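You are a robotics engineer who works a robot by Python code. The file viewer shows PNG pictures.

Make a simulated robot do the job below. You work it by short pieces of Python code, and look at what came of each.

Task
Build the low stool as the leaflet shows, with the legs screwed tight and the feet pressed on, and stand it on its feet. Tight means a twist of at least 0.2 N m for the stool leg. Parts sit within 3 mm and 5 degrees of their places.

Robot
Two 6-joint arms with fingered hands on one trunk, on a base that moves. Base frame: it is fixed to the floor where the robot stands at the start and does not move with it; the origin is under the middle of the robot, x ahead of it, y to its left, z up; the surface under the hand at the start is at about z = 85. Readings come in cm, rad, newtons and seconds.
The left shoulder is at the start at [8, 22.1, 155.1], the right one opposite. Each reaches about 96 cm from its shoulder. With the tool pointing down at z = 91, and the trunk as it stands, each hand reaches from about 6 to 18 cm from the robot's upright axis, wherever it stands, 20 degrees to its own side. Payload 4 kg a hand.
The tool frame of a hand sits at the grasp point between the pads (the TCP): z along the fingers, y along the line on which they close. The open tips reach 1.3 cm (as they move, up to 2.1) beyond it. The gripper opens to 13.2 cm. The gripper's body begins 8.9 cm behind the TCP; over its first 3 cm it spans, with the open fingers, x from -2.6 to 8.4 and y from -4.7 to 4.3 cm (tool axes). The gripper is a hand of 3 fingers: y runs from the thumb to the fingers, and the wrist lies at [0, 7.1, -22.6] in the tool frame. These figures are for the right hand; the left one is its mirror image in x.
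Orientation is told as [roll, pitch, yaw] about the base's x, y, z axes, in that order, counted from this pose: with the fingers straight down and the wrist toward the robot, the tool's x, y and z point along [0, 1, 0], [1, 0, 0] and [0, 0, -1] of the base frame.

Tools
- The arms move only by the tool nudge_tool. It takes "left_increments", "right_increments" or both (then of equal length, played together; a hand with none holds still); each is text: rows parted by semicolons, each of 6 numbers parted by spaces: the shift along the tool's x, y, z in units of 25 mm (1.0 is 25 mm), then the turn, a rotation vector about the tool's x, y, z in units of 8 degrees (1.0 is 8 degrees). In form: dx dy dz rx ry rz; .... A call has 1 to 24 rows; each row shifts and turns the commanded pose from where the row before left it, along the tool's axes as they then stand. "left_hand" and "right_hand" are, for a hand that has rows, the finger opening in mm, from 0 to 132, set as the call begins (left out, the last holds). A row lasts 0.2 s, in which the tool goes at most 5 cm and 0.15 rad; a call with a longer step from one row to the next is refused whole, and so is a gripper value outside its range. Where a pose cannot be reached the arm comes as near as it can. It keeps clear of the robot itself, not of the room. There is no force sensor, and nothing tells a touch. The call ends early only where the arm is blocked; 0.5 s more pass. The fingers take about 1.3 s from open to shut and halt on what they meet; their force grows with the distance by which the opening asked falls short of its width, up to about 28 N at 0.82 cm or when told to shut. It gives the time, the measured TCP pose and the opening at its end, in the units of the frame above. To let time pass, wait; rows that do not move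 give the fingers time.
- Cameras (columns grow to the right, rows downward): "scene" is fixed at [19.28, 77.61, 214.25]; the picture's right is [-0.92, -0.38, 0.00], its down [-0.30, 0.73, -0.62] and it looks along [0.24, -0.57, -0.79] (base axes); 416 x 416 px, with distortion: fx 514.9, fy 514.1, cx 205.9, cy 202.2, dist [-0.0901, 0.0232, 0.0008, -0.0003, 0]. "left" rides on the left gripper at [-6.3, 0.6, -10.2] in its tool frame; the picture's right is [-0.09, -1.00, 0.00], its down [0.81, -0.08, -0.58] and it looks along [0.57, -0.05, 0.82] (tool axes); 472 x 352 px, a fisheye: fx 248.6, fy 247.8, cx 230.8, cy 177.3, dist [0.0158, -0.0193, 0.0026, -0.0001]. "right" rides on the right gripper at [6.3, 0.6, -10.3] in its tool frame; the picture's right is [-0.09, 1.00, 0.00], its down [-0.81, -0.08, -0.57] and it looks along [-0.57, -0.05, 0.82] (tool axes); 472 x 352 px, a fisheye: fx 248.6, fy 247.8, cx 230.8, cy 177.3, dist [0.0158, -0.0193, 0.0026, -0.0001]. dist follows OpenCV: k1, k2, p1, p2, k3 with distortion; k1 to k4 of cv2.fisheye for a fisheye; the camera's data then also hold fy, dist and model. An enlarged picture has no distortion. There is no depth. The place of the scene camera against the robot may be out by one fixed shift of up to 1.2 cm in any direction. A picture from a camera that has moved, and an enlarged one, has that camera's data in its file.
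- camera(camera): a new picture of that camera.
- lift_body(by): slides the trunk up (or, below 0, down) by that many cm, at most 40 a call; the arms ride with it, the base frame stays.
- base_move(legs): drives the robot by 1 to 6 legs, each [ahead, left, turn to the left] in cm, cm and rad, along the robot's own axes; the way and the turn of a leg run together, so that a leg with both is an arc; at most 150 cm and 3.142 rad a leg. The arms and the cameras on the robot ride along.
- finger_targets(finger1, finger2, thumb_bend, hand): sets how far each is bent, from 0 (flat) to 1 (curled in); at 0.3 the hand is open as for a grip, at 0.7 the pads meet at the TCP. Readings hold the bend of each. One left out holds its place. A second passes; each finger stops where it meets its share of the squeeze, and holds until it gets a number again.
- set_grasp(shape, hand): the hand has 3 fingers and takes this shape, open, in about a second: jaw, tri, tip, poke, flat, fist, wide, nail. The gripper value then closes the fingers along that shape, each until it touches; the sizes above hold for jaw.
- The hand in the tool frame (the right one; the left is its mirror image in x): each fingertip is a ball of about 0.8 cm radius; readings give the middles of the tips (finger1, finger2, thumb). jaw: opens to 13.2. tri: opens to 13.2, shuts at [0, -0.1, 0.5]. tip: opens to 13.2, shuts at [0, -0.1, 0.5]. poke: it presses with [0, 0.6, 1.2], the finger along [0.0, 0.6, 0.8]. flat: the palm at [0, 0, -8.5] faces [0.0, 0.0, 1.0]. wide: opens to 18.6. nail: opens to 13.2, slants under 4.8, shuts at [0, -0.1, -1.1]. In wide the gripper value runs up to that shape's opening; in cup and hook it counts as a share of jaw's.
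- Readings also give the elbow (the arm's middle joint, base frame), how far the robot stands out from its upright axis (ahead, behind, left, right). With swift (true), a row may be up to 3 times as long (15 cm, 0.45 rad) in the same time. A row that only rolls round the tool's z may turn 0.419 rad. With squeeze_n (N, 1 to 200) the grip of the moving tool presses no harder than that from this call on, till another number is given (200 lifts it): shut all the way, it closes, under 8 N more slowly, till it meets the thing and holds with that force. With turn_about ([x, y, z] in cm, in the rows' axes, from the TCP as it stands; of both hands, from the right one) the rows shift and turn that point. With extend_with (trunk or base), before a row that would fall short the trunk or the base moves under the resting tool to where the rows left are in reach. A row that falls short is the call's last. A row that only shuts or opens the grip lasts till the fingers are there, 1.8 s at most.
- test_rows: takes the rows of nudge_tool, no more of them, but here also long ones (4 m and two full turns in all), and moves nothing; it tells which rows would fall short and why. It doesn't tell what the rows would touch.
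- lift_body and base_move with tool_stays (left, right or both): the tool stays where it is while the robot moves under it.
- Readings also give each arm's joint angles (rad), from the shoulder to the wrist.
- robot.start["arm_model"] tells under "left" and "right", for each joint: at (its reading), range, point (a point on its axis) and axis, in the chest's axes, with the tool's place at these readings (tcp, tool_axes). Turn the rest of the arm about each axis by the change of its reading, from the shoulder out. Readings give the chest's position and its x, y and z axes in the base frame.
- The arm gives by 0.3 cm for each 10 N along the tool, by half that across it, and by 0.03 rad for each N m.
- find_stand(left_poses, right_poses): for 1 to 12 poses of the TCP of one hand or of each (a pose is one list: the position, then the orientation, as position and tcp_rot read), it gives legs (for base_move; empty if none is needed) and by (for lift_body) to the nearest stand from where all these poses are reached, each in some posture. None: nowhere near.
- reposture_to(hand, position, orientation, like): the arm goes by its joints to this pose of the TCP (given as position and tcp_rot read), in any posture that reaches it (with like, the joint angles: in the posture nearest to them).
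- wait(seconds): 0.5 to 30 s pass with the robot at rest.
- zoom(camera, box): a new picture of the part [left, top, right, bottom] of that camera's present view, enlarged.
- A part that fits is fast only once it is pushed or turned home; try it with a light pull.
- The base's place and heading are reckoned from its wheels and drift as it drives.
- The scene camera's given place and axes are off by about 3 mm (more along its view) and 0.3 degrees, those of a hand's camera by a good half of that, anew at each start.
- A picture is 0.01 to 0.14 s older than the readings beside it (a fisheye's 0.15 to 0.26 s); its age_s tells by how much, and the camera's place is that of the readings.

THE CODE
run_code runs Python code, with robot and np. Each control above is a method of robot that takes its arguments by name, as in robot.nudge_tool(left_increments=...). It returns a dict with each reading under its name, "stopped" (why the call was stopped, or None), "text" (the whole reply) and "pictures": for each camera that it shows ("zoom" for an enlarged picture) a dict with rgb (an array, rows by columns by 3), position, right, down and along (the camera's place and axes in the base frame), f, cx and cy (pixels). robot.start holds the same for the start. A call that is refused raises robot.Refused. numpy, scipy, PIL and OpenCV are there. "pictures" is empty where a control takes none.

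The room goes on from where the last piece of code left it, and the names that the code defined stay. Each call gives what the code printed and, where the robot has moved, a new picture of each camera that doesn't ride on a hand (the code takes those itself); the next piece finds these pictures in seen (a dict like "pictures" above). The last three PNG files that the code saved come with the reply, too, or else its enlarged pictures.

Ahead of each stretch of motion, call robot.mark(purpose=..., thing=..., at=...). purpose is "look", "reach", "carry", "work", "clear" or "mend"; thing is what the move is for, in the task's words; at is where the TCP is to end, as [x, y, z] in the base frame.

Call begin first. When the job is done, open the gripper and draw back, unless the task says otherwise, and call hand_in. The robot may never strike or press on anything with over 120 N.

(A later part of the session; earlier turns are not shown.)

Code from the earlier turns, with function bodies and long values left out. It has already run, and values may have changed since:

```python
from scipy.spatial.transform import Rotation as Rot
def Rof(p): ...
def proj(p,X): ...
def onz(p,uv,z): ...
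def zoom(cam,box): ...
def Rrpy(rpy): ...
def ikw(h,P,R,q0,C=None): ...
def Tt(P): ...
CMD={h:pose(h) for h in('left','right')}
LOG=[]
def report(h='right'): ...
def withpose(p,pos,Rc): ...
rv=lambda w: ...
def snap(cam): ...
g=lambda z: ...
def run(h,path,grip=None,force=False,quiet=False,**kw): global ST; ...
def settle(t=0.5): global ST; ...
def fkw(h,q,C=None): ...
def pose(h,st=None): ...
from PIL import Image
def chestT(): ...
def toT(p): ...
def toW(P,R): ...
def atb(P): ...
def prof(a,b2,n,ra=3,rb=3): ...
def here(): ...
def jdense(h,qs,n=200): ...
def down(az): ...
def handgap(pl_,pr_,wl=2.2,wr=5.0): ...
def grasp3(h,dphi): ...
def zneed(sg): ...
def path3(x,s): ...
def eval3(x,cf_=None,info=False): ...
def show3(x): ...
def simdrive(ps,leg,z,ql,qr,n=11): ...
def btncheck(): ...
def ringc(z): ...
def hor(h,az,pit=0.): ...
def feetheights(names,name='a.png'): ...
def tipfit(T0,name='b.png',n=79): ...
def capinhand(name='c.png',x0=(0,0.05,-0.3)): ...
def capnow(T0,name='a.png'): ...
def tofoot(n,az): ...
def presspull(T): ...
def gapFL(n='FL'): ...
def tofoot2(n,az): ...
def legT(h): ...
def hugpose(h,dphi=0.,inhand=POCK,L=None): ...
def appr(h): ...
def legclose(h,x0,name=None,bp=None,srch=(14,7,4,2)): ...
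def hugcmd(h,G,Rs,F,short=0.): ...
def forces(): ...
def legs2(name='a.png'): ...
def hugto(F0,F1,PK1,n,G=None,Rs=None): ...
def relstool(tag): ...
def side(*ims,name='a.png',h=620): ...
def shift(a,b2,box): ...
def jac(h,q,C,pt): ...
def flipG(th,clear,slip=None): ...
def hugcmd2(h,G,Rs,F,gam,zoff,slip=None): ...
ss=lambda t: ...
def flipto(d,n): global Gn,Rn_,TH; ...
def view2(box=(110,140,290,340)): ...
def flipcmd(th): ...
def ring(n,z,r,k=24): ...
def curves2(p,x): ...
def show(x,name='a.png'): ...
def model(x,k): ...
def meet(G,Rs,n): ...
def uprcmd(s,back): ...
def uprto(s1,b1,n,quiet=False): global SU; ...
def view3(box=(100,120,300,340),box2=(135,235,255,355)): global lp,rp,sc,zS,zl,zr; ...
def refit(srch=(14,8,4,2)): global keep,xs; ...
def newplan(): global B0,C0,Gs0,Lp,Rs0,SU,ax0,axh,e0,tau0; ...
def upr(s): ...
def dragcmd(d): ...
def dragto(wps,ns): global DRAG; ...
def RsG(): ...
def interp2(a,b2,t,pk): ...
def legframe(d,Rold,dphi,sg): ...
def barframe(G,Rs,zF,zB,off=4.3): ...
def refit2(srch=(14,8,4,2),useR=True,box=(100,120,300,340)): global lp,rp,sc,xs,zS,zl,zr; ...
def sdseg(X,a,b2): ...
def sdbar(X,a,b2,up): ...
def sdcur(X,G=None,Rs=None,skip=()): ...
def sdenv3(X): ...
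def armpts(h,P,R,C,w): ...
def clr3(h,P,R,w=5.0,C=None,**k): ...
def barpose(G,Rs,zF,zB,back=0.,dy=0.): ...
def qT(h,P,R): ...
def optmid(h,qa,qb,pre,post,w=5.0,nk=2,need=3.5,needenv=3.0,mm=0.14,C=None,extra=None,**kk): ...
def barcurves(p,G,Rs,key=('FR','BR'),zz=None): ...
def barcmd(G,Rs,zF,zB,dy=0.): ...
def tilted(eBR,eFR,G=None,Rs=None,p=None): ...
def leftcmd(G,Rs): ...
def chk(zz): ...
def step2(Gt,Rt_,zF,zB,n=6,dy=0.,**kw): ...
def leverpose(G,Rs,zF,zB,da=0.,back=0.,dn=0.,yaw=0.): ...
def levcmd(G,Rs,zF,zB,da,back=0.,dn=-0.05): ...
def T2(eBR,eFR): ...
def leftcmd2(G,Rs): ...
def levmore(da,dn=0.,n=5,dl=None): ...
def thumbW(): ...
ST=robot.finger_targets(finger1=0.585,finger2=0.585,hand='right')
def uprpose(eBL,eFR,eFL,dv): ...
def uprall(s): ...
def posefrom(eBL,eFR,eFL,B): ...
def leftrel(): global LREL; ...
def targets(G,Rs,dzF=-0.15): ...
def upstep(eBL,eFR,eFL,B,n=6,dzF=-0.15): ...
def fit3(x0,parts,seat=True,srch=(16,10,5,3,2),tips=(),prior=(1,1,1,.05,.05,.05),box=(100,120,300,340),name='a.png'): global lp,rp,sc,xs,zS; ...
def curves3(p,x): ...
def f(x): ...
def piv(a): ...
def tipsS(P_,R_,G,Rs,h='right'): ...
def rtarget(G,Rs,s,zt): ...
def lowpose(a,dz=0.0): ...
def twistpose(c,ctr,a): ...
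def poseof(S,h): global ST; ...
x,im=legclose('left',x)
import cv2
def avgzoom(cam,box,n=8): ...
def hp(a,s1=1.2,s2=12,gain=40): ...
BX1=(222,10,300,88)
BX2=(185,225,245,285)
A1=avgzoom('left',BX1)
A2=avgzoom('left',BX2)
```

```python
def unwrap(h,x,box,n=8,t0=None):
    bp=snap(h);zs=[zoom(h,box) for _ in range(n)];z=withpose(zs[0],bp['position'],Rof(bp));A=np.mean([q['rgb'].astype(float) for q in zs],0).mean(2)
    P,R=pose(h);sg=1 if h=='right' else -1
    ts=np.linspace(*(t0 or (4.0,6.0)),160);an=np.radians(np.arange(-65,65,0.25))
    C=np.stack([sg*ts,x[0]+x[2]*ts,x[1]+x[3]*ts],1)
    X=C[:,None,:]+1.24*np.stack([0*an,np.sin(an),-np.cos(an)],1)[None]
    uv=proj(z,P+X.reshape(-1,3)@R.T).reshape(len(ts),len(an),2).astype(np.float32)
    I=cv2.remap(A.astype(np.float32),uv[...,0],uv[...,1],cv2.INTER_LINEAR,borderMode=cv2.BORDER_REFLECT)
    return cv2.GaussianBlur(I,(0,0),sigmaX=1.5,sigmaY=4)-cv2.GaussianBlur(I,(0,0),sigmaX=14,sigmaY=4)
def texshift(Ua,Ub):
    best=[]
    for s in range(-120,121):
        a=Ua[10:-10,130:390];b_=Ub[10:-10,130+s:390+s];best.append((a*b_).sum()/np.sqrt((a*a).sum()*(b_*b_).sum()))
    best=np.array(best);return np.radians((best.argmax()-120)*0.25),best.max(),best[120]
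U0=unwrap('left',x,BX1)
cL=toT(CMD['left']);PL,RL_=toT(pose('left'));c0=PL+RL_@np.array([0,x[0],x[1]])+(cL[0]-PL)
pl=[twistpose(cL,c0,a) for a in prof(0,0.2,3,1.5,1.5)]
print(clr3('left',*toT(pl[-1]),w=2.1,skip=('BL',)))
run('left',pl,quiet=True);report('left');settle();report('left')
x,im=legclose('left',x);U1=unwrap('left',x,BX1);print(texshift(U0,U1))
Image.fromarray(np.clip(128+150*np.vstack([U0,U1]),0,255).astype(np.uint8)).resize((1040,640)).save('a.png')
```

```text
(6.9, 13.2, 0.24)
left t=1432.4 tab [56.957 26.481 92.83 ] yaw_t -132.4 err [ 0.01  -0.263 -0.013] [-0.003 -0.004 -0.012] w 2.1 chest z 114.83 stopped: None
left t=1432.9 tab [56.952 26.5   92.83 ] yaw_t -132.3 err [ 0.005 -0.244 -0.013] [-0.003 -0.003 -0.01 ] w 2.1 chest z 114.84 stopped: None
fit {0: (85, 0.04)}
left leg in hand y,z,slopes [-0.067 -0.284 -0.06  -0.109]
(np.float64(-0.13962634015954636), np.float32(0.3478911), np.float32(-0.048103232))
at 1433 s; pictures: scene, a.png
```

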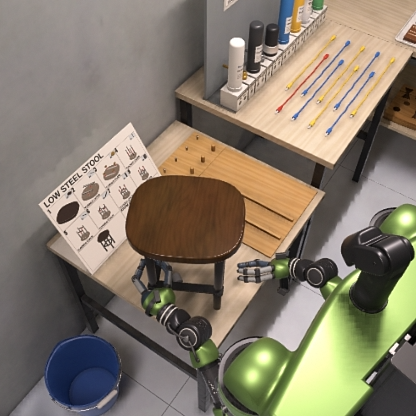

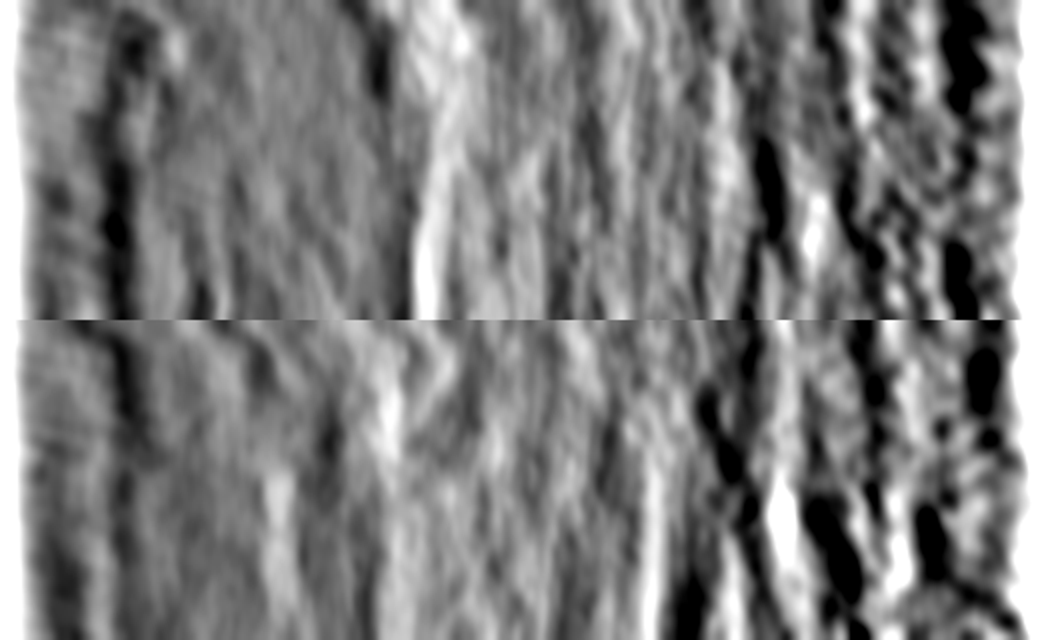

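```python
A3=avgzoom('left',BX2,12)
from scipy.ndimage import map_coordinates
def rimprof(A,c0,rad,a0,a1,w=14):
    ch=A[...,0]-A[...,2];ch=cv2.GaussianBlur(ch,(0,0),0.8);an=np.radians(np.arange(a0,a1,0.5));pts=[]
    for a in an:
        d=np.array([np.cos(a),np.sin(a)]);rr=np.arange(rad-w,rad+w,0.1);v=map_coordinates(ch,[c0[1]+rr*d[1],c0[0]+rr*d[0]],order=3)
        gr=np.abs(np.gradient(v));k=gr.argmax();sl=slice(max(0,k-20),k+21);wg=np.maximum(gr[sl]-0.4*gr[k],0);pts.append(c0+d*(rr[sl]*wg).sum()/wg.sum())
    return np.array(pts)
side(np.clip(A2*1.8,0,255).astype(np.uint8),np.clip(A3*1.8,0,255).astype(np.uint8),name='a.png',h=800)
```

```text
at 1433 s; pictures: a.png
```

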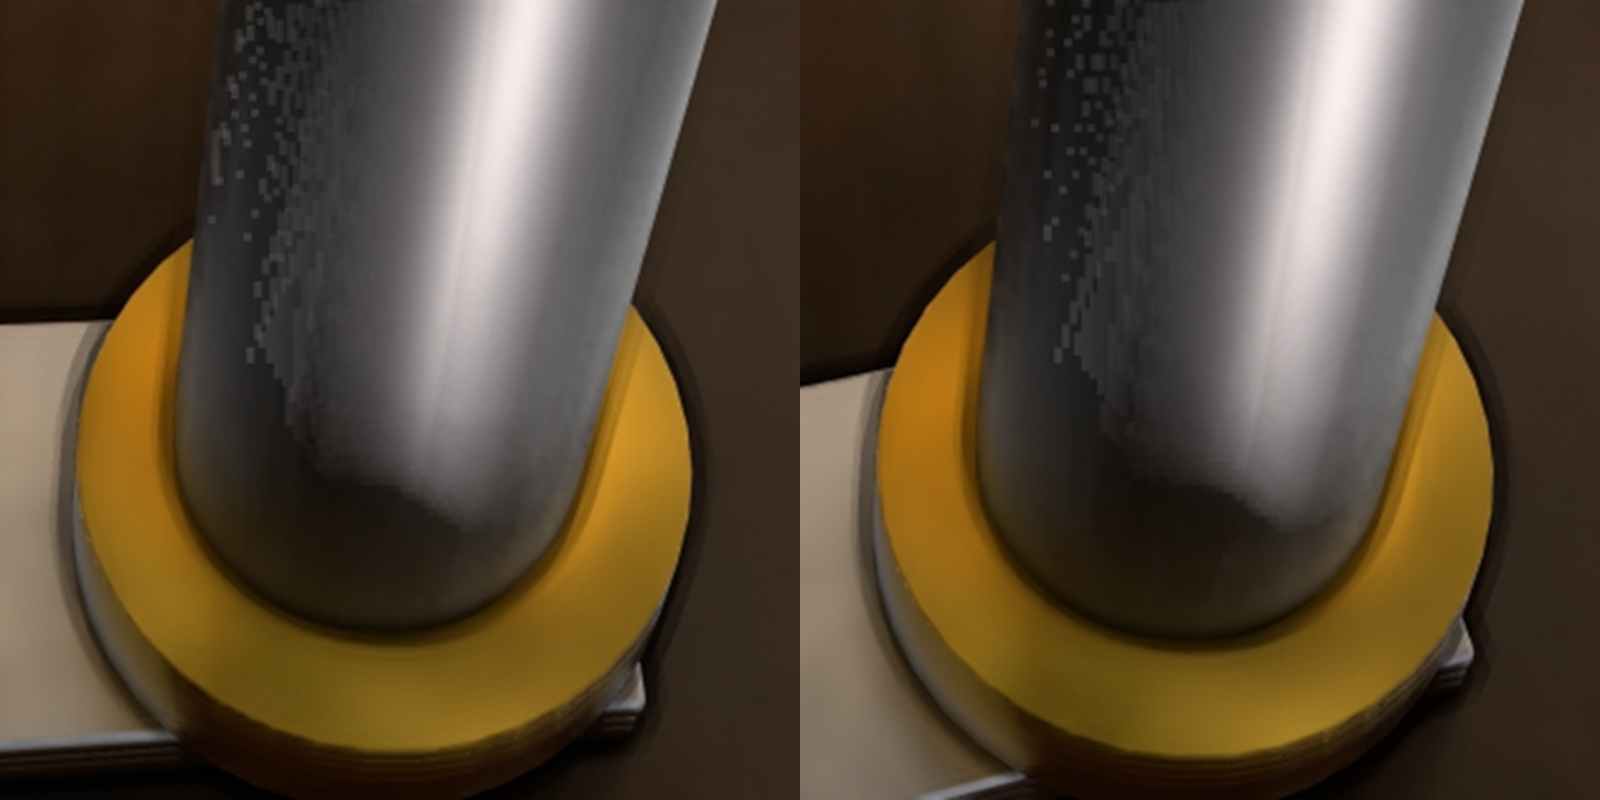

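```python
def ellres(pts):
    x_,y_=(pts-pts.mean(0)).T/100;D=np.c_[x_*x_,x_*y_,y_*y_,x_,y_,np.ones_like(x_)];v=np.linalg.svd(D)[2][-1]
    gr=np.hypot(2*v[0]*x_+v[1]*y_+v[3],v[1]*x_+2*v[2]*y_+v[4]);return np.sign(v[0])*(D@v)/gr*100
from PIL import ImageDraw
im=Image.new('RGB',(1400,700),'white');dr=ImageDraw.Draw(im)
from scipy.ndimage import gaussian_filter1d as gf
for k,(A,col) in enumerate(((A2,'red'),(A3,'blue'))):
    for j,(c0,rad,a0,a1) in enumerate((((225+k*1.5,256+k*1.5),120,20,170),((226+k*1.5,280+k*2),180,-55,30))):
        p=rimprof(A,np.array(c0),rad,a0,a1);r=ellres(p);r=r-gf(r,20)
        an=np.arange(a0,a1,0.5);F=[(N,np.abs((r*np.exp(-1j*N*np.radians(an))).mean())*2,np.angle((r*np.exp(-1j*N*np.radians(an))).mean())) for N in range(14,70)]
        F.sort(key=lambda t:-t[1]);print(k,j,np.round(F[:3],2))
        dr.line([(20+i*4.5,170+j*350-200*v) for i,v in enumerate(r)],fill=col)
im.save('a.png')
```

```text
0 0 [[14.    0.71  0.47]
 [21.    0.61 -1.79]
 [15.    0.48 -0.91]]
0 1 [[22.    3.65  2.26]
 [27.    3.42 -0.1 ]
 [23.    3.01  2.49]]
1 0 [[16.    1.21 -0.04]
 [15.    1.19  0.77]
 [17.    1.17 -0.79]]
1 1 [[23.    4.84  2.14]
 [18.    4.72 -2.11]
 [22.    4.44  1.92]]
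at 1433 s; pictures: a.png
```

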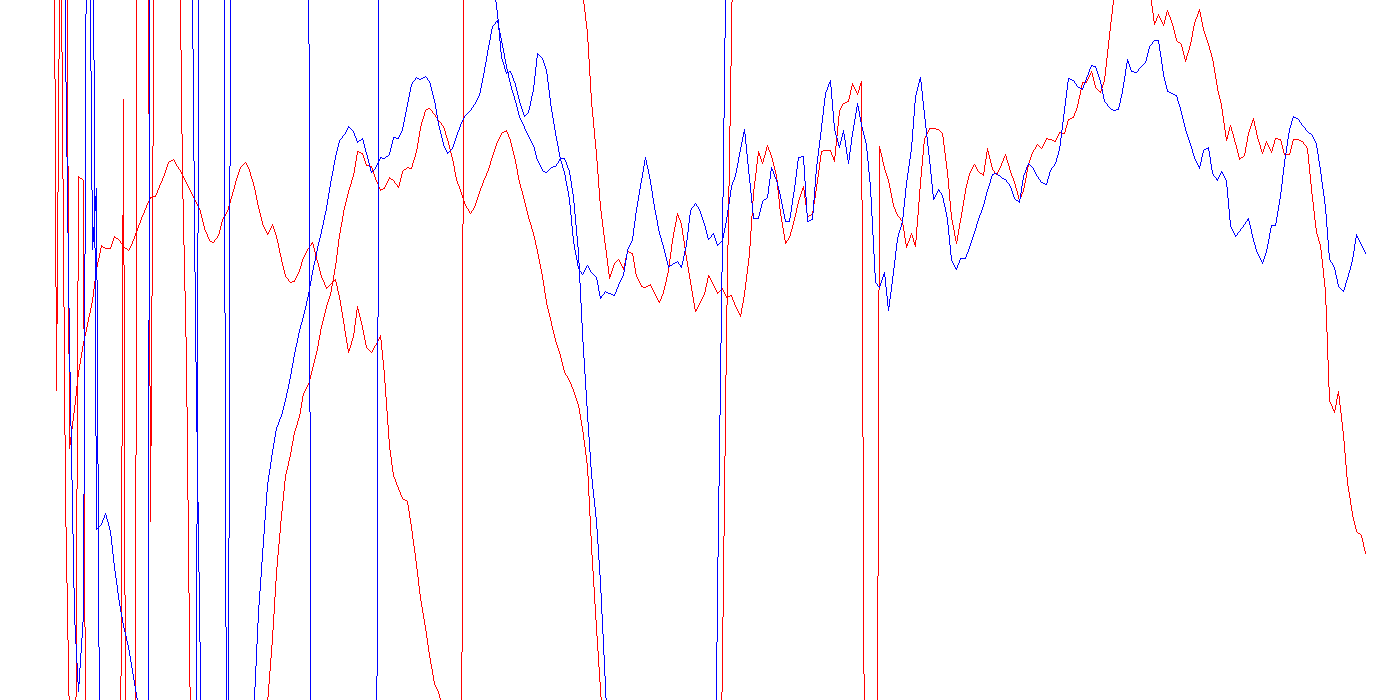

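```python
def rim2(A,c,ra,rb,a0,a1,chan='rb'):
    ch=A[...,0]-A[...,2] if chan=='rb' else A.mean(2);ch=cv2.GaussianBlur(ch,(0,0),0.7);an=np.radians(np.arange(a0,a1,0.4))
    d=np.c_[np.cos(an),np.sin(an)];base=c+d*[ra,rb];off=np.zeros(len(an))
    for w,deg in((6,4),(2.5,6),(2.0,6)):
        rr=np.arange(-w,w+.01,0.1);P=base[:,None]+d[:,None]*(off[:,None]+rr)[...,None];v=map_coordinates(ch,[P[...,1],P[...,0]],order=3)
        gr=np.abs(np.gradient(v,axis=1));wg=np.maximum(gr-0.5*gr.max(1,keepdims=True),0);e=off+(wg*rr).sum(1)/wg.sum(1)
        ww=np.ones(len(an))
        for _ in range(5):
            off=np.polyval(np.polyfit(an,e,deg,w=ww),an);ww=1/np.sqrt(1+((e-off)/0.4)**2)
    return np.degrees(an),e-off,base+d*e[:,None]
im=Image.new('RGB',(1400,700),'white');dr=ImageDraw.Draw(im)
for k,(A,col) in enumerate(((A2,'red'),(A3,'blue'))):
    for j,(c0,ra,rb,a0,a1) in enumerate((((226+k*1.5,262+k*1.5),122,112,40,150),((226+k*1.5,280+k*2),181,163,-40,25))):
        an,r,p=rim2(A,np.array(c0),ra,rb,a0,a1,'y')
        dr.line([(20+i*4.8,170+j*350-300*v) for i,v in enumerate(np.clip(r,-.55,.55))],fill=col)
        print(k,j,p[0],p[len(p)//2],p[-1])
im.save('a.png')
```

```text
0 0 [322.921 336.898] [215.274 379.768] [116.312 321.293]
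0 1 [366.616 173.579] [405.78  258.393] [393.032 349.629]
1 0 [318.415 333.359] [217.036 378.148] [116.264 323.702]
1 1 [367.585 176.025] [406.744 260.464] [394.143 351.45 ]
at 1433 s; pictures: a.png
```

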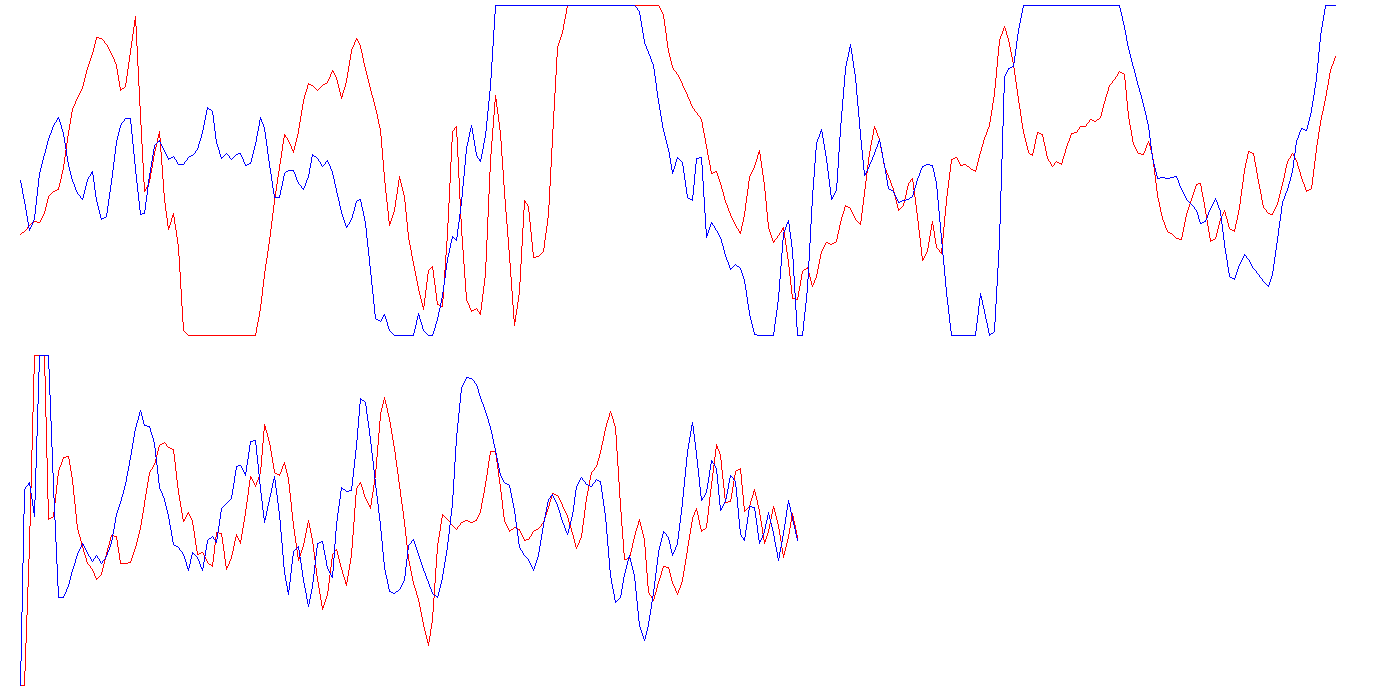

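```python
def legrim(A,k):
    ch=cv2.GaussianBlur(A[...,0]-A[...,2],(0,0),0.7);xs_=np.arange(135,315);ys=[]
    for xx in xs_:
        y0=262+k*1.5+114*np.sqrt(max(0,1-((xx-226-k*1.5)/122)**2));yy=np.arange(y0-7,y0+7,0.1);v=map_coordinates(ch,[yy,np.full(len(yy),xx)],order=3)
        gr=np.gradient(v);i=gr.argmax();sl=slice(max(0,i-18),i+19);wg=np.maximum(gr[sl]-0.55*gr[i],0);ys.append((yy[sl]*wg).sum()/wg.sum())
    ys=np.array(ys);ww=np.ones(len(ys))
    for _ in range(6): r=ys-np.polyval(np.polyfit(xs_-226,ys,6,w=ww),xs_-226);ww=1/np.sqrt(1+(r/0.3)**2)
    return xs_,r,ys
im=Image.new('RGB',(1400,500),'white');dr=ImageDraw.Draw(im)
for k,(A,col) in enumerate(((A2,'red'),(A3,'blue'))):
    xs_,r,ys=legrim(A,k);dr.line([(20+i*7.5,250-400*v) for i,v in enumerate(np.clip(gf(r,0.8),-.6,.6))],fill=col)
    row=cv2.GaussianBlur(A[...,0]-A[...,2],(0,0),0.7)[270];gr=np.gradient(row);print(80+gr[80:140].argmin(),310+gr[310:380].argmax(),ys[[0,90,-1]])
im.save('a.png')
```

```text
102 345 [343.063 380.702 334.786]
95 349 [343.948 383.693 341.24 ]
at 1433 s; pictures: a.png
```

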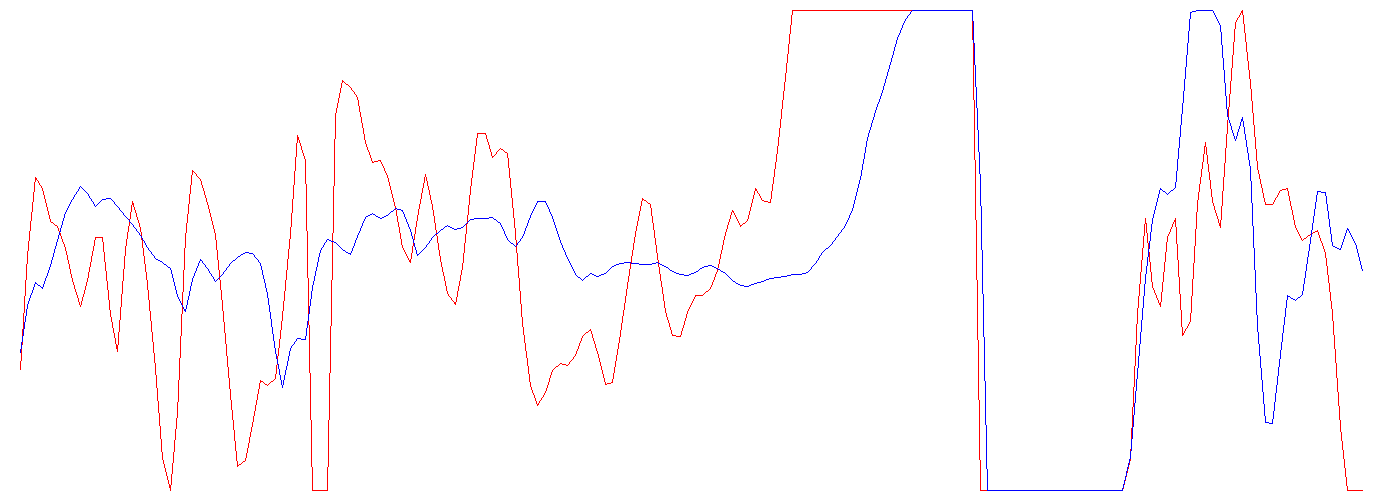

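```python
R_a=pose('left')[1]
cL=toT(CMD['left']);PL,RL_=toT(pose('left'));c0=PL+RL_@np.array([0,x[0],x[1]])+(cL[0]-PL)
run('left',[twistpose(cL,c0,a) for a in (0.04,0.078)],quiet=True);settle();report('left')
print(np.degrees(Rot.from_matrix(pose('left')[1]@R_a.T).as_rotvec()))
A4=avgzoom('left',BX2,12)
im=Image.new('RGB',(1400,700),'white');dr=ImageDraw.Draw(im)
def arcres(A,c0,rad,a0,a1,w):
    p=rimprof(A,np.array(c0),rad,a0,a1,w);e=np.hypot(*(p-c0).T);an=np.arange(a0,a1,0.5);ww=np.ones(len(an))
    for _ in range(6): r=e-np.polyval(np.polyfit(an-an.mean(),e,3,w=ww),an-an.mean());ww=1/np.sqrt(1+(r/0.3)**2)
    return an,np.clip(r,-.5,.5),e
for A,col,c in((A2,'red',(225,256)),(A3,'blue',(226,258)),(A4,'green',(226,258))):
    an,r,e=arcres(A,c,120,30,80,6);dr.line([(20+i*13,170-300*v) for i,v in enumerate(r)],fill=col);F=(r*np.exp(-2j*np.pi*an/8.3)).mean();print(col,'leg',e[[0,50,-1]],abs(F)*2,-np.angle(F)/2/np.pi*8.3)
    an,r,e=arcres(A,np.array(c)+[1,24],178,-35,20,8);dr.line([(20+i*12,520-300*v) for i,v in enumerate(r)],fill=col);F=(r*np.exp(-2j*np.pi*an/8.6)).mean();print(col,'washer',e[[0,50,-1]],abs(F)*2,-np.angle(F)/2/np.pi*8.6)
im.save('a.png')
```

```text
left t=1434.4 tab [57.064 26.425 92.84 ] yaw_t -127.5 err [ 0.098 -0.333 -0.003] [-0.005 -0.003 -0.003] w 2.0 chest z 114.89 stopped: None
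[-0.116  0.055  4.816]
red leg [119.907 119.052 125.002] 0.10348942726902637 2.4038138635642747
red washer [174.853 180.954 179.278] 0.1555624869051008 -0.706403652408693
blue leg [122.163 122.277 125.21 ] 0.11177551798447541 3.5936901715089564
blue washer [181.658 180.833 179.51 ] 0.2033399715205323 -2.2707387921629882
green leg [120.602 123.127 124.178] 0.1498013466145203 1.020566230343401
green washer [171.734 170.283 173.119] 0.18637613603217112 -3.7889906789635925
at 1434 s; pictures: scene, a.png
```

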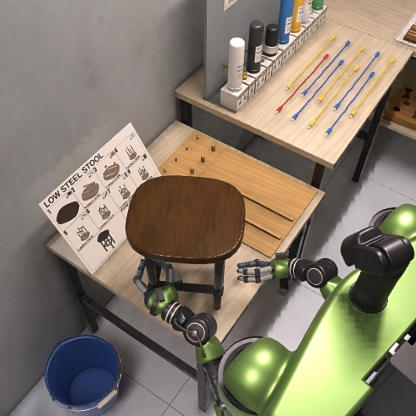

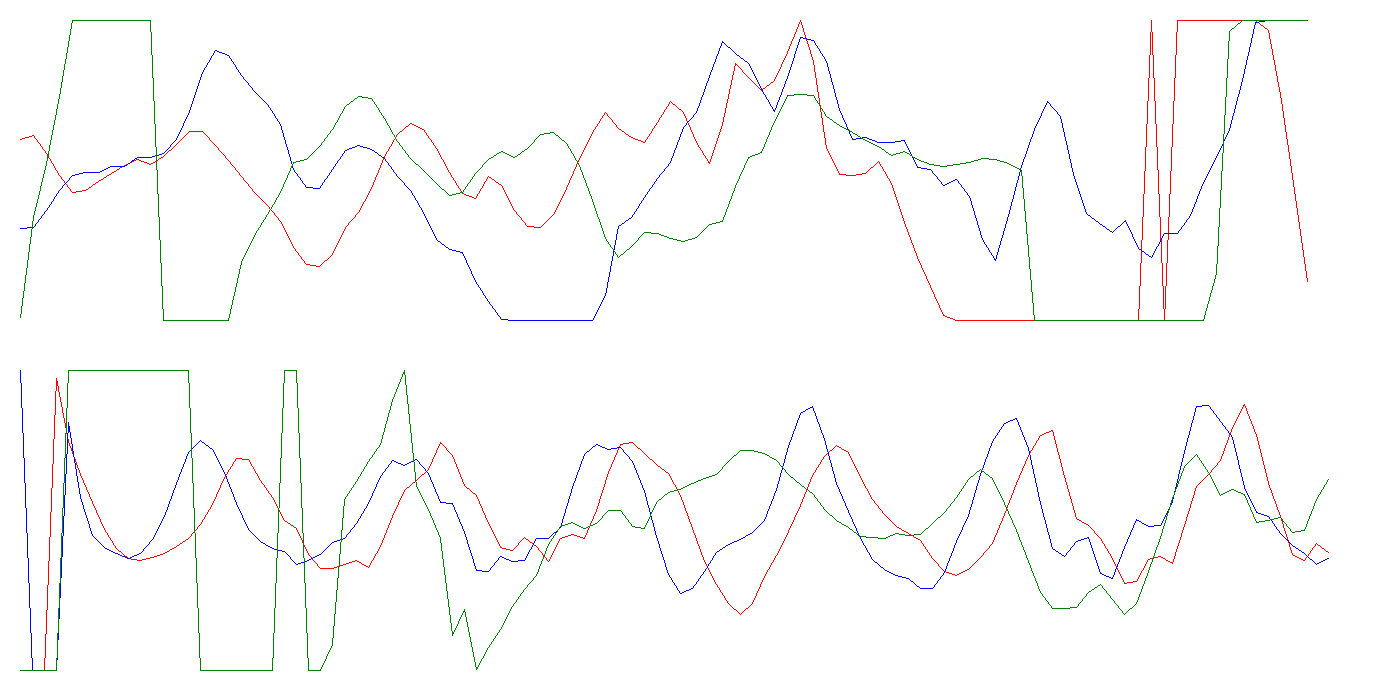

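```python
def washer_c(A):
    m=(A[...,0]-A[...,2])>40;m=cv2.morphologyEx(m.astype(np.uint8),cv2.MORPH_OPEN,np.ones((5,5)))
    ys_,xs2=np.nonzero(m);return xs2.min(),xs2.max(),ys_[xs2>=xs2.max()-6].mean(),ys_.max()
for A in(A2,A3,A4):print(washer_c(A))
side(*[np.clip(A[150:472,30:430]*2.2,0,255).astype(np.uint8) for A in(A3,A4)],name='a.png',h=700)
print(ST['left_fingertips'])
```

```text
(np.int64(45), np.int64(407), np.float64(278.8600508905852), np.int64(443))
(np.int64(46), np.int64(407), np.float64(281.8311403508772), np.int64(446))
(np.int64(33), np.int64(397), np.float64(290.8909952606635), np.int64(457))
[[-1.2, 1.4, 0.42], [1.21, 1.52, 0.44], [0.02, -1.73, 0.24]]
at 1434 s; pictures: a.png
```

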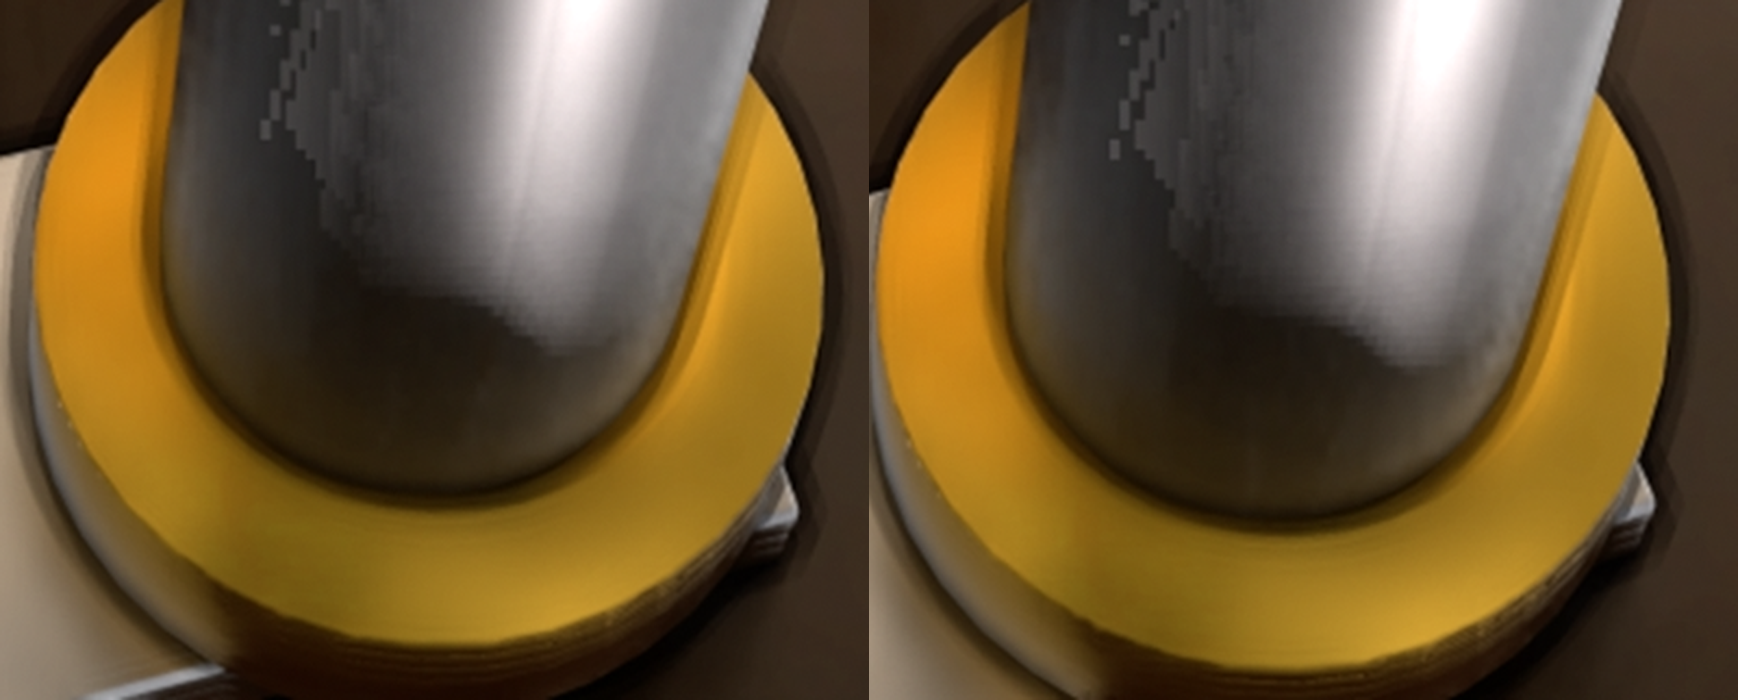

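```python
def polar(A,c,ra,rb,a0,a1,w=10):
    ch=A[...,0]-A[...,2];an=np.radians(np.arange(a0,a1,0.25));rr=np.arange(-w,w,0.1);d=np.c_[np.cos(an),np.sin(an)];P=(c+d*[ra,rb])[None]+d[None]*rr[:,None,None]
    return np.degrees(an),rr,map_coordinates(cv2.GaussianBlur(ch,(0,0),0.6),[P[...,1],P[...,0]],order=3)
ims=[];im=Image.new('RGB',(1400,700),'white');dr=ImageDraw.Draw(im)
for A,col,c in((A2,'red',(225,256)),(A3,'blue',(226,258.5)),(A4,'green',(214.7,268.7))):
    for j,(cc,ra,rb,a0,a1,sgn) in enumerate(((np.array(c),121,120,25,155,1),(np.array(c)+[1,24],181,163,-40,25,-1))):
        an,rr,I=polar(A,cc,ra,rb,a0,a1);gr=sgn*np.gradient(I,axis=0)
        if j==0: ims.append(np.clip(gr/gr.max()*255,0,255))
        # first (inner) strong ridge
        e=[]
        for k in range(gr.shape[1]):
            v=gr[:,k];pk=[i for i in range(3,len(v)-3) if v[i]>=v[i-1] and v[i]>v[i+1] and v[i]>0.55*v.max()];i=pk[0] if pk else 100;sl=slice(max(0,i-10),i+11);wg=np.maximum(v[sl]-0.7*v[i],1e-9);e.append((rr[sl]*wg).sum()/wg.sum())
        e=np.array(e);r=e-gf(e,18,mode='nearest');dr.line([(20+i*2.6*(1+j),170+350*j-400*v) for i,v in enumerate(np.clip(gf(r,2),-.4,.4))],fill=col)
im.save('a.png');Image.fromarray(np.vstack(ims).astype(np.uint8)).resize((1400,700)).save('b.png')
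```

```text
at 1434 s; pictures: a.png, b.png
```

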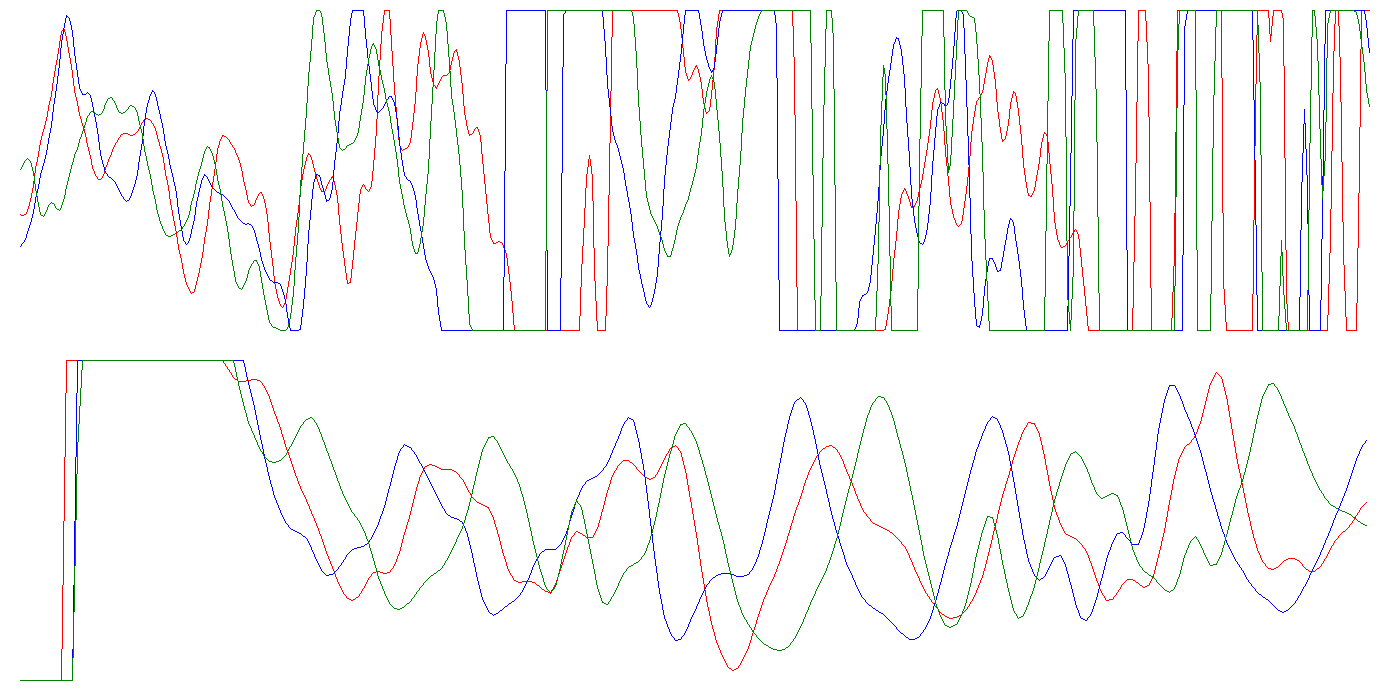

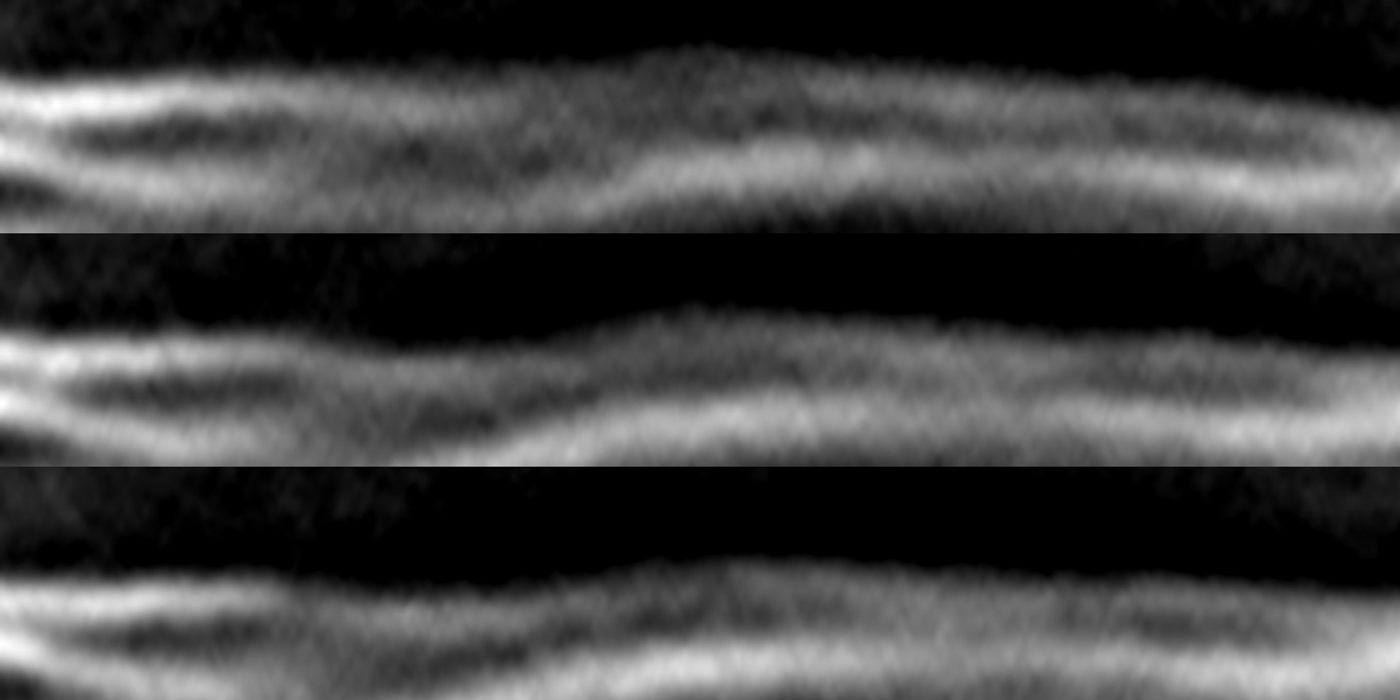

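```python
sc=snap('scene')
for uv in[(0,0),(208,0),(415,0),(415,208),(415,415),(208,415),(0,415),(0,208)]: print(uv,Tt(onz(sc,uv,0)))
print({k:v for k,v in ST.items() if k not in('pictures','text')})
side(g(zoom('scene',(0,230,186,416))),g(zoom('scene',(120,300,236,416))),name='a.png',h=800)
side(g(zoom('scene',(230,120,416,306))),name='b.png',h=800)
```

```text
(0, 0) [ 345.381 -137.155    0.   ]
(208, 0) [ 206.55  -226.292    0.   ]
(415, 0) [  72.548 -322.536    0.   ]
(415, 208) [   1.801 -118.431    0.   ]
(415, 415) [-36.272 -15.734   0.   ]
(208, 415) [34.398 30.534  0.   ]
(0, 415) [103.968  78.786   0.   ]
(0, 208) [184.311   4.915   0.   ]
{'stopped': None, 'clock': 1434.4, 'left_position': [62.88, 10.7, 92.84], 'left_tcp_rot': [1.681, -0.063, -2.468], 'left_width': 2.0, 'left_shape': 'jaw', 'left_bend': [0.67, 0.66, 0.64], 'left_fingertips': [[-1.2, 1.4, 0.42], [1.21, 1.52, 0.44], [0.02, -1.73, 0.24]], 'left_joint angles': [-0.328, -0.246, 0.0, 2.325, -1.018, -0.747, -0.613], 'left_elbow': [21.29, 46.8, 77.63], 'right_position': [39.79, -2.37, 79.9], 'right_tcp_rot': [-1.441, -0.693, 1.868], 'right_width': 6.27, 'right_shape': 'fingers', 'right_bend': [0.58, 0.58, 0.48], 'right_fingertips': [[1.21, 2.79, 0.48], [-1.21, 2.84, 0.56], [0.0, -4.89, 0.24]], 'right_joint angles': [0.155, -0.611, 0.0, 2.431, 0.487, -0.859, -1.609], 'right_elbow': [-10.17, 14.81, 82.13], 'trunk travel left (down, up)': [-40.2, 43.8], 'robot x, y, heading': [7.88, 27.07, -0.479], 'stands out': [58.7, 29.0, 31.1, 30.4], 'chest position': [7.89, 26.79, 114.89], 'chest axes': [[0.8872, -0.4614, -0.0019], [0.4614, 0.8872, 0.0004], [0.0015, -0.0012, 1.0]]}
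at 1434 s; pictures: a.png, b.png
```

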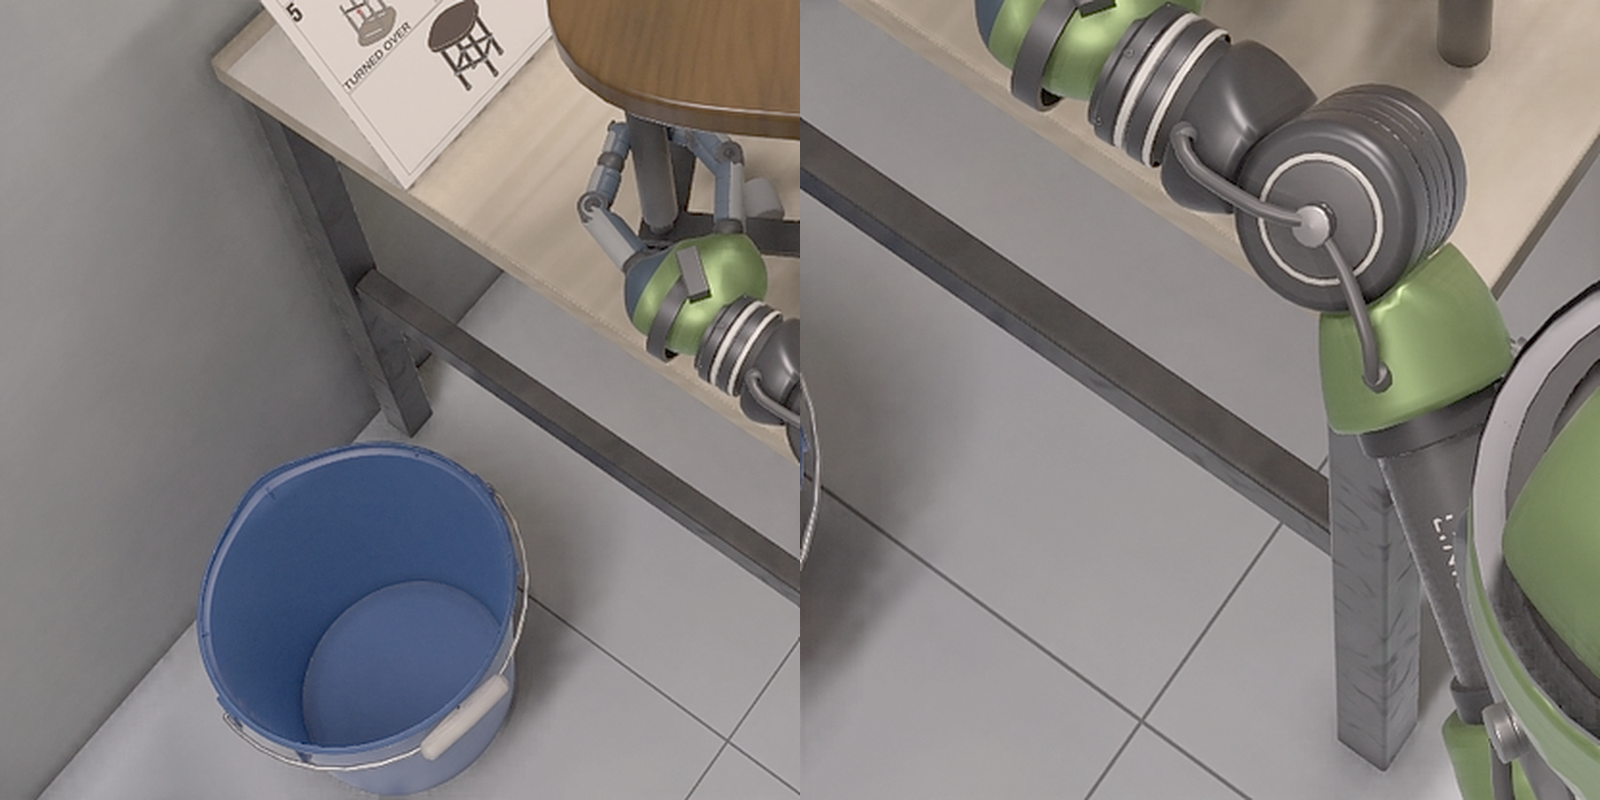

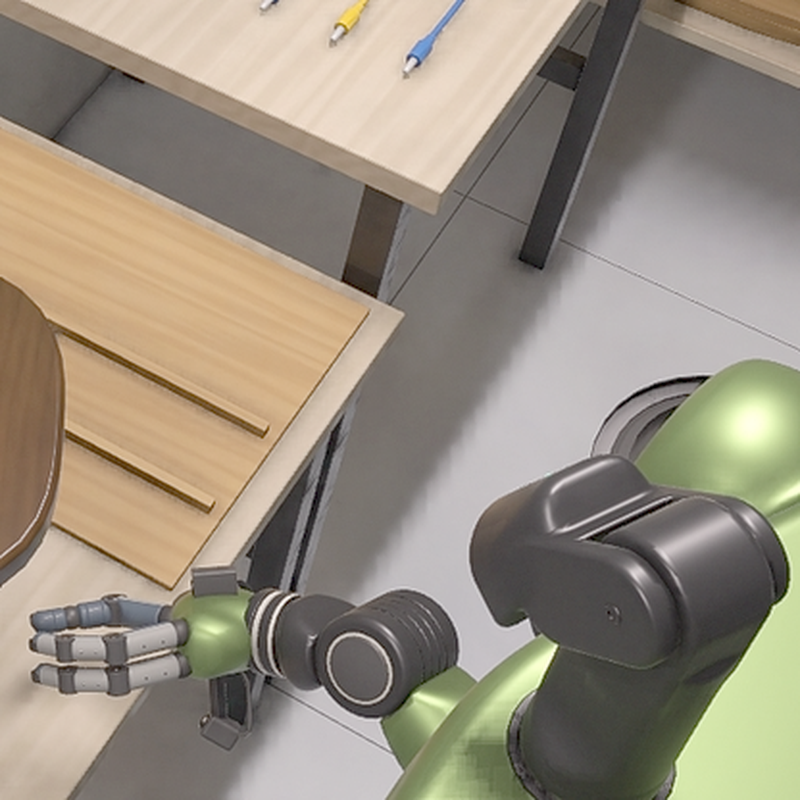

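```python
def downx(azx,pit=0.0):
    # tool z down, tool x along azimuth azx; pit leans z toward +x
    x_=np.array([np.cos(azx),np.sin(azx),0]);z_=np.array([0,0,-1.]);R_=np.c_[x_,np.cross(z_,x_),z_];return R_@rv([0,pit,0])
print(here(),ST['left_joint angles'],ST['right_joint angles'])
print([ (j['range']) for j in robot.start['arm_model']['left']['joints']] if 'joints' in robot.start['arm_model']['left'] else robot.start['arm_model']['left'])
for P in[(35,55,70),(30,58,65),(38,50,72)]:
    for az in(-40,-80,-120,-150,180):
        R_=downx(np.radians(az));print('L',P,az,clr3('left',np.array(P,float),R_,9),qT('left',np.array(P,float),R_).round(2))
for P in[(22,-8,68),(18,-12,65)]:
    for az in(200,170,140,-90,-50):
        R_=downx(np.radians(az));print('R',P,az,clr3('right',np.array(P,float),R_,9),qT('right',np.array(P,float),R_).round(2))
```

```text
[-0.181 28.833 -0.237] [-0.328, -0.246, 0.0, 2.325, -1.018, -0.747, -0.613] [0.155, -0.611, 0.0, 2.431, 0.487, -0.859, -1.609]
{'at': [0.0, 0.79063, 0.0, 0.35238, 0.0, -1.83958, 0.0], 'range': [[-1.8675, 1.8675], [-1.15192, 2.16421], [0.0, 0.0], [0.03491, 2.56563], [-2.86234, 2.86234], [-2.00713, 2.00713], [-3.00197, 3.00197]], 'point': [[7.5, 22.21, 10.38], [7.53, 22.2, 0.02], [15.55, 22.2, -7.87], [36.93, 22.18, -23.57], [45.34, 22.18, -31.54], [66.53, 22.17, -41.12], [62.05, 22.17, -46.5]], 'axis': [[-0.003, 0.0008, 1.0], [0.0, -1.0, 0.0008], [0.0, 0.0, 0.0], [0.0, -1.0, 0.0008], [-0.9112, 0.0003, 0.4121], [0.0, -1.0, 0.0007], [0.6392, 0.0005, 0.769]], 'slides': [False, False, False, False, False, False, False], 'tcp': [59.56, 22.15, -63.71], 'tool_axes': [[0.0001, 1.0, -0.0008], [1.0, -0.0001, 0.0047], [0.0047, -0.0008, -1.0]]}
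L (35, 55, 70) -40 (23.2, 17.2, 0.03) [ 0.29 -0.48  0.    2.54 -0.49 -1.54 -2.44]
L (35, 55, 70) -80 (27.7, 21.0, -0.01) [ 0.55 -0.54  0.    2.57  0.09 -1.34  3.02]
L (35, 55, 70) -120 (27.0, 19.8, 0.05) [ 0.77 -0.44  0.    2.51  0.6  -1.67  2.27]
L (35, 55, 70) -150 (26.5, 17.3, -0.0) [ 0.81 -0.33  0.    2.44  0.79 -2.01  1.91]
L (35, 55, 70) 180 (27.3, 16.4, -0.32) [ 0.77 -0.23  0.    2.36  0.87 -2.33  1.59]
L (30, 58, 65) -40 (27.7, 20.6, 0.08) [ 0.53 -0.68  0.    2.48 -0.39 -1.22 -2.53]
L (30, 58, 65) -80 (27.7, 24.8, 0.08) [ 0.88 -0.69  0.    2.49  0.32 -1.18  2.64]
L (30, 58, 65) -120 (27.7, 22.4, 0.14) [ 1.08 -0.56  0.    2.43  0.69 -1.67  1.92]
L (30, 58, 65) -150 (27.7, 19.8, -0.02) [ 1.07 -0.44  0.    2.36  0.76 -2.03  1.58]
L (30, 58, 65) 180 (27.7, 19.0, -0.33) [ 0.98 -0.35  0.    2.3   0.71 -2.33  1.23]
L (38, 50, 72) -40 (17.1, 12.6, 0.05) [ 0.05 -0.34  0.    2.51 -0.61 -1.75 -2.32]
L (38, 50, 72) -80 (21.6, 16.0, -0.01) [ 0.24 -0.43  0.    2.57 -0.11 -1.45 -3.  ]
L (38, 50, 72) -120 (21.1, 15.1, 0.02) [ 0.48 -0.38  0.    2.54  0.46 -1.61  2.53]
L (38, 50, 72) -150 (20.4, 12.7, 0.09) [ 0.56 -0.28  0.    2.47  0.74 -1.92  2.13]
L (38, 50, 72) 180 (21.2, 11.9, -0.23) [ 0.55 -0.18  0.    2.38  0.89 -2.23  1.82]
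R (22, -8, 68) 200 (18.5, 6.9, 0.09) [ 0.14 -0.47  0.    2.47 -0.5  -1.5  -2.4 ]
R (22, -8, 68) 170 (15.7, 6.9, 0.16) [ 0.07 -0.37  0.    2.41 -0.72 -1.84 -1.98]
R (22, -8, 68) 140 (13.9, 4.0, -0.17) [ 0.09 -0.26  0.    2.32 -0.82 -2.18 -1.64]
R (22, -8, 68) -90 (20.1, 2.6, 0.09) [ 0.58 -0.48  0.    2.47  0.49 -1.49  2.42]
R (22, -8, 68) -50 (19.4, 4.1, 0.06) [ 0.66 -0.34  0.    2.38  0.76 -1.94  1.87]
R (18, -12, 65) 200 (24.6, 10.7, 0.14) [ 0.45 -0.55  0.    2.42 -0.35 -1.27 -2.6 ]
R (18, -12, 65) 170 (21.8, 10.7, 0.19) [ 0.32 -0.46  0.    2.37 -0.64 -1.6  -2.08]
R (18, -12, 65) 140 (20.0, 7.7, 0.05) [ 0.3  -0.35  0.    2.3  -0.76 -1.96 -1.71]
R (18, -12, 65) -90 (25.6, 6.1, 0.18) [ 0.86 -0.47  0.    2.38  0.61 -1.55  2.14]
R (18, -12, 65) -50 (24.7, 7.7, -0.02) [ 0.89 -0.33  0.    2.28  0.77 -2.02  1.64]
at 1434 s; pictures: none, as the robot has not moved
```

```python
C=chestT()
def jpath(h,keysT,C=None):
    """keys: table-frame poses or joint vectors -> dense list of world poses"""
    C=C or chestT();qs=[ikw(h,*toT(CMD[h]),np.array(ST[h+'_joint angles']),C)[0]]
    for k in keysT: qs.append(np.array(k) if len(k)==7 else ikw(h,*k,qs[-1],C)[0])
    Q=jdense(h,qs,300);D=[toW(*fkw(h,q,C)) for q in Q];D[0]=CMD[h]
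    if len(keysT[-1])==2: D[-1]=toW(*keysT[-1])
    return D,Q
cL=toT(CMD['left']);cR=toT(CMD['right'])
kL=[(cL[0]-cL[1][:,2]*4,cL[1]),(cL[0]-cL[1][:,2]*11+np.array([2,3,-1]),cL[1]@rv([0,-0.15,0])),qT('left',np.array([33.,58,66]),downx(np.radians(-42)))]
kR=[(cR[0]+np.array([-4,-5,0.5]),cR[1]),(np.array([25,-8,77.]),rv([0,0,0])@Rot.from_rotvec(0.45*Rot.from_matrix(downx(np.radians(200))@cR[1].T).as_rotvec()).as_matrix()@cR[1]),qT('right',np.array([18.,-13,66]),downx(np.radians(200)))]
DL,QL=jpath('left',kL);DR,QR=jpath('right',kR)
for i in range(0,300,23): print(i,Tt(DL[i][0]).round(1),clr3('left',*toT(DL[i]),9),'|',Tt(DR[i][0]).round(1),clr3('right',*toT(DR[i]),9))
```

```text
0 [57.  26.8 92.8] (3.1, 13.1, 0.24) | [37.9  8.1 80. ] (3.9, 4.7, 0.14)
23 [53.2 29.7 92.5] (4.6, 13.3, 0.15) | [36.7  6.  80.6] (5.5, 5.0, 0.14)
46 [51.3 32.4 92. ] (6.5, 14.3, 0.07) | [35.4  4.3 81. ] (7.4, 5.1, 0.13)
69 [50.3 34.9 91.4] (8.2, 15.7, 0.02) | [33.8  3.1 80.4] (9.4, 4.1, 0.12)
92 [50.4 37.2 90. ] (8.9, 16.9, 0.0) | [32.2  1.3 79.4] (11.9, 3.4, 0.1)
115 [50.7 39.8 88.2] (9.9, 16.3, 0.01) | [30.2 -1.7 78.7] (14.8, 3.2, 0.07)
138 [50.7 42.6 86. ] (11.6, 15.0, 0.01) | [27.6 -5.1 78.1] (18.1, 4.3, 0.04)
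161 [50.3 45.6 83.6] (14.0, 14.5, 0.01) | [25.3 -7.7 77.3] (20.7, 6.2, 0.02)
184 [49.3 48.5 80.9] (16.6, 14.8, 0.01) | [23.8 -9.1 75.7] (22.3, 6.9, 0.02)
207 [47.7 51.3 77.9] (20.0, 15.5, 0.02) | [ 22.3 -10.3  74.1] (24.0, 8.0, 0.03)
230 [45.3 53.8 74.7] (23.6, 16.6, 0.03) | [ 20.9 -11.2  72.2] (25.6, 9.3, 0.04)
253 [42.  55.8 71.5] (26.8, 18.0, 0.05) | [ 19.7 -12.   70.2] (25.6, 10.5, 0.06)
276 [37.9 57.2 68.5] (27.6, 19.1, 0.07) | [ 18.7 -12.6  68.1] (25.1, 11.1, 0.09)
299 [33.  57.9 66. ] (27.7, 20.0, 0.1) | [ 18. -13.  66.] (24.4, 10.7, 0.13)
at 1434 s; pictures: none, as the robot has not moved
```

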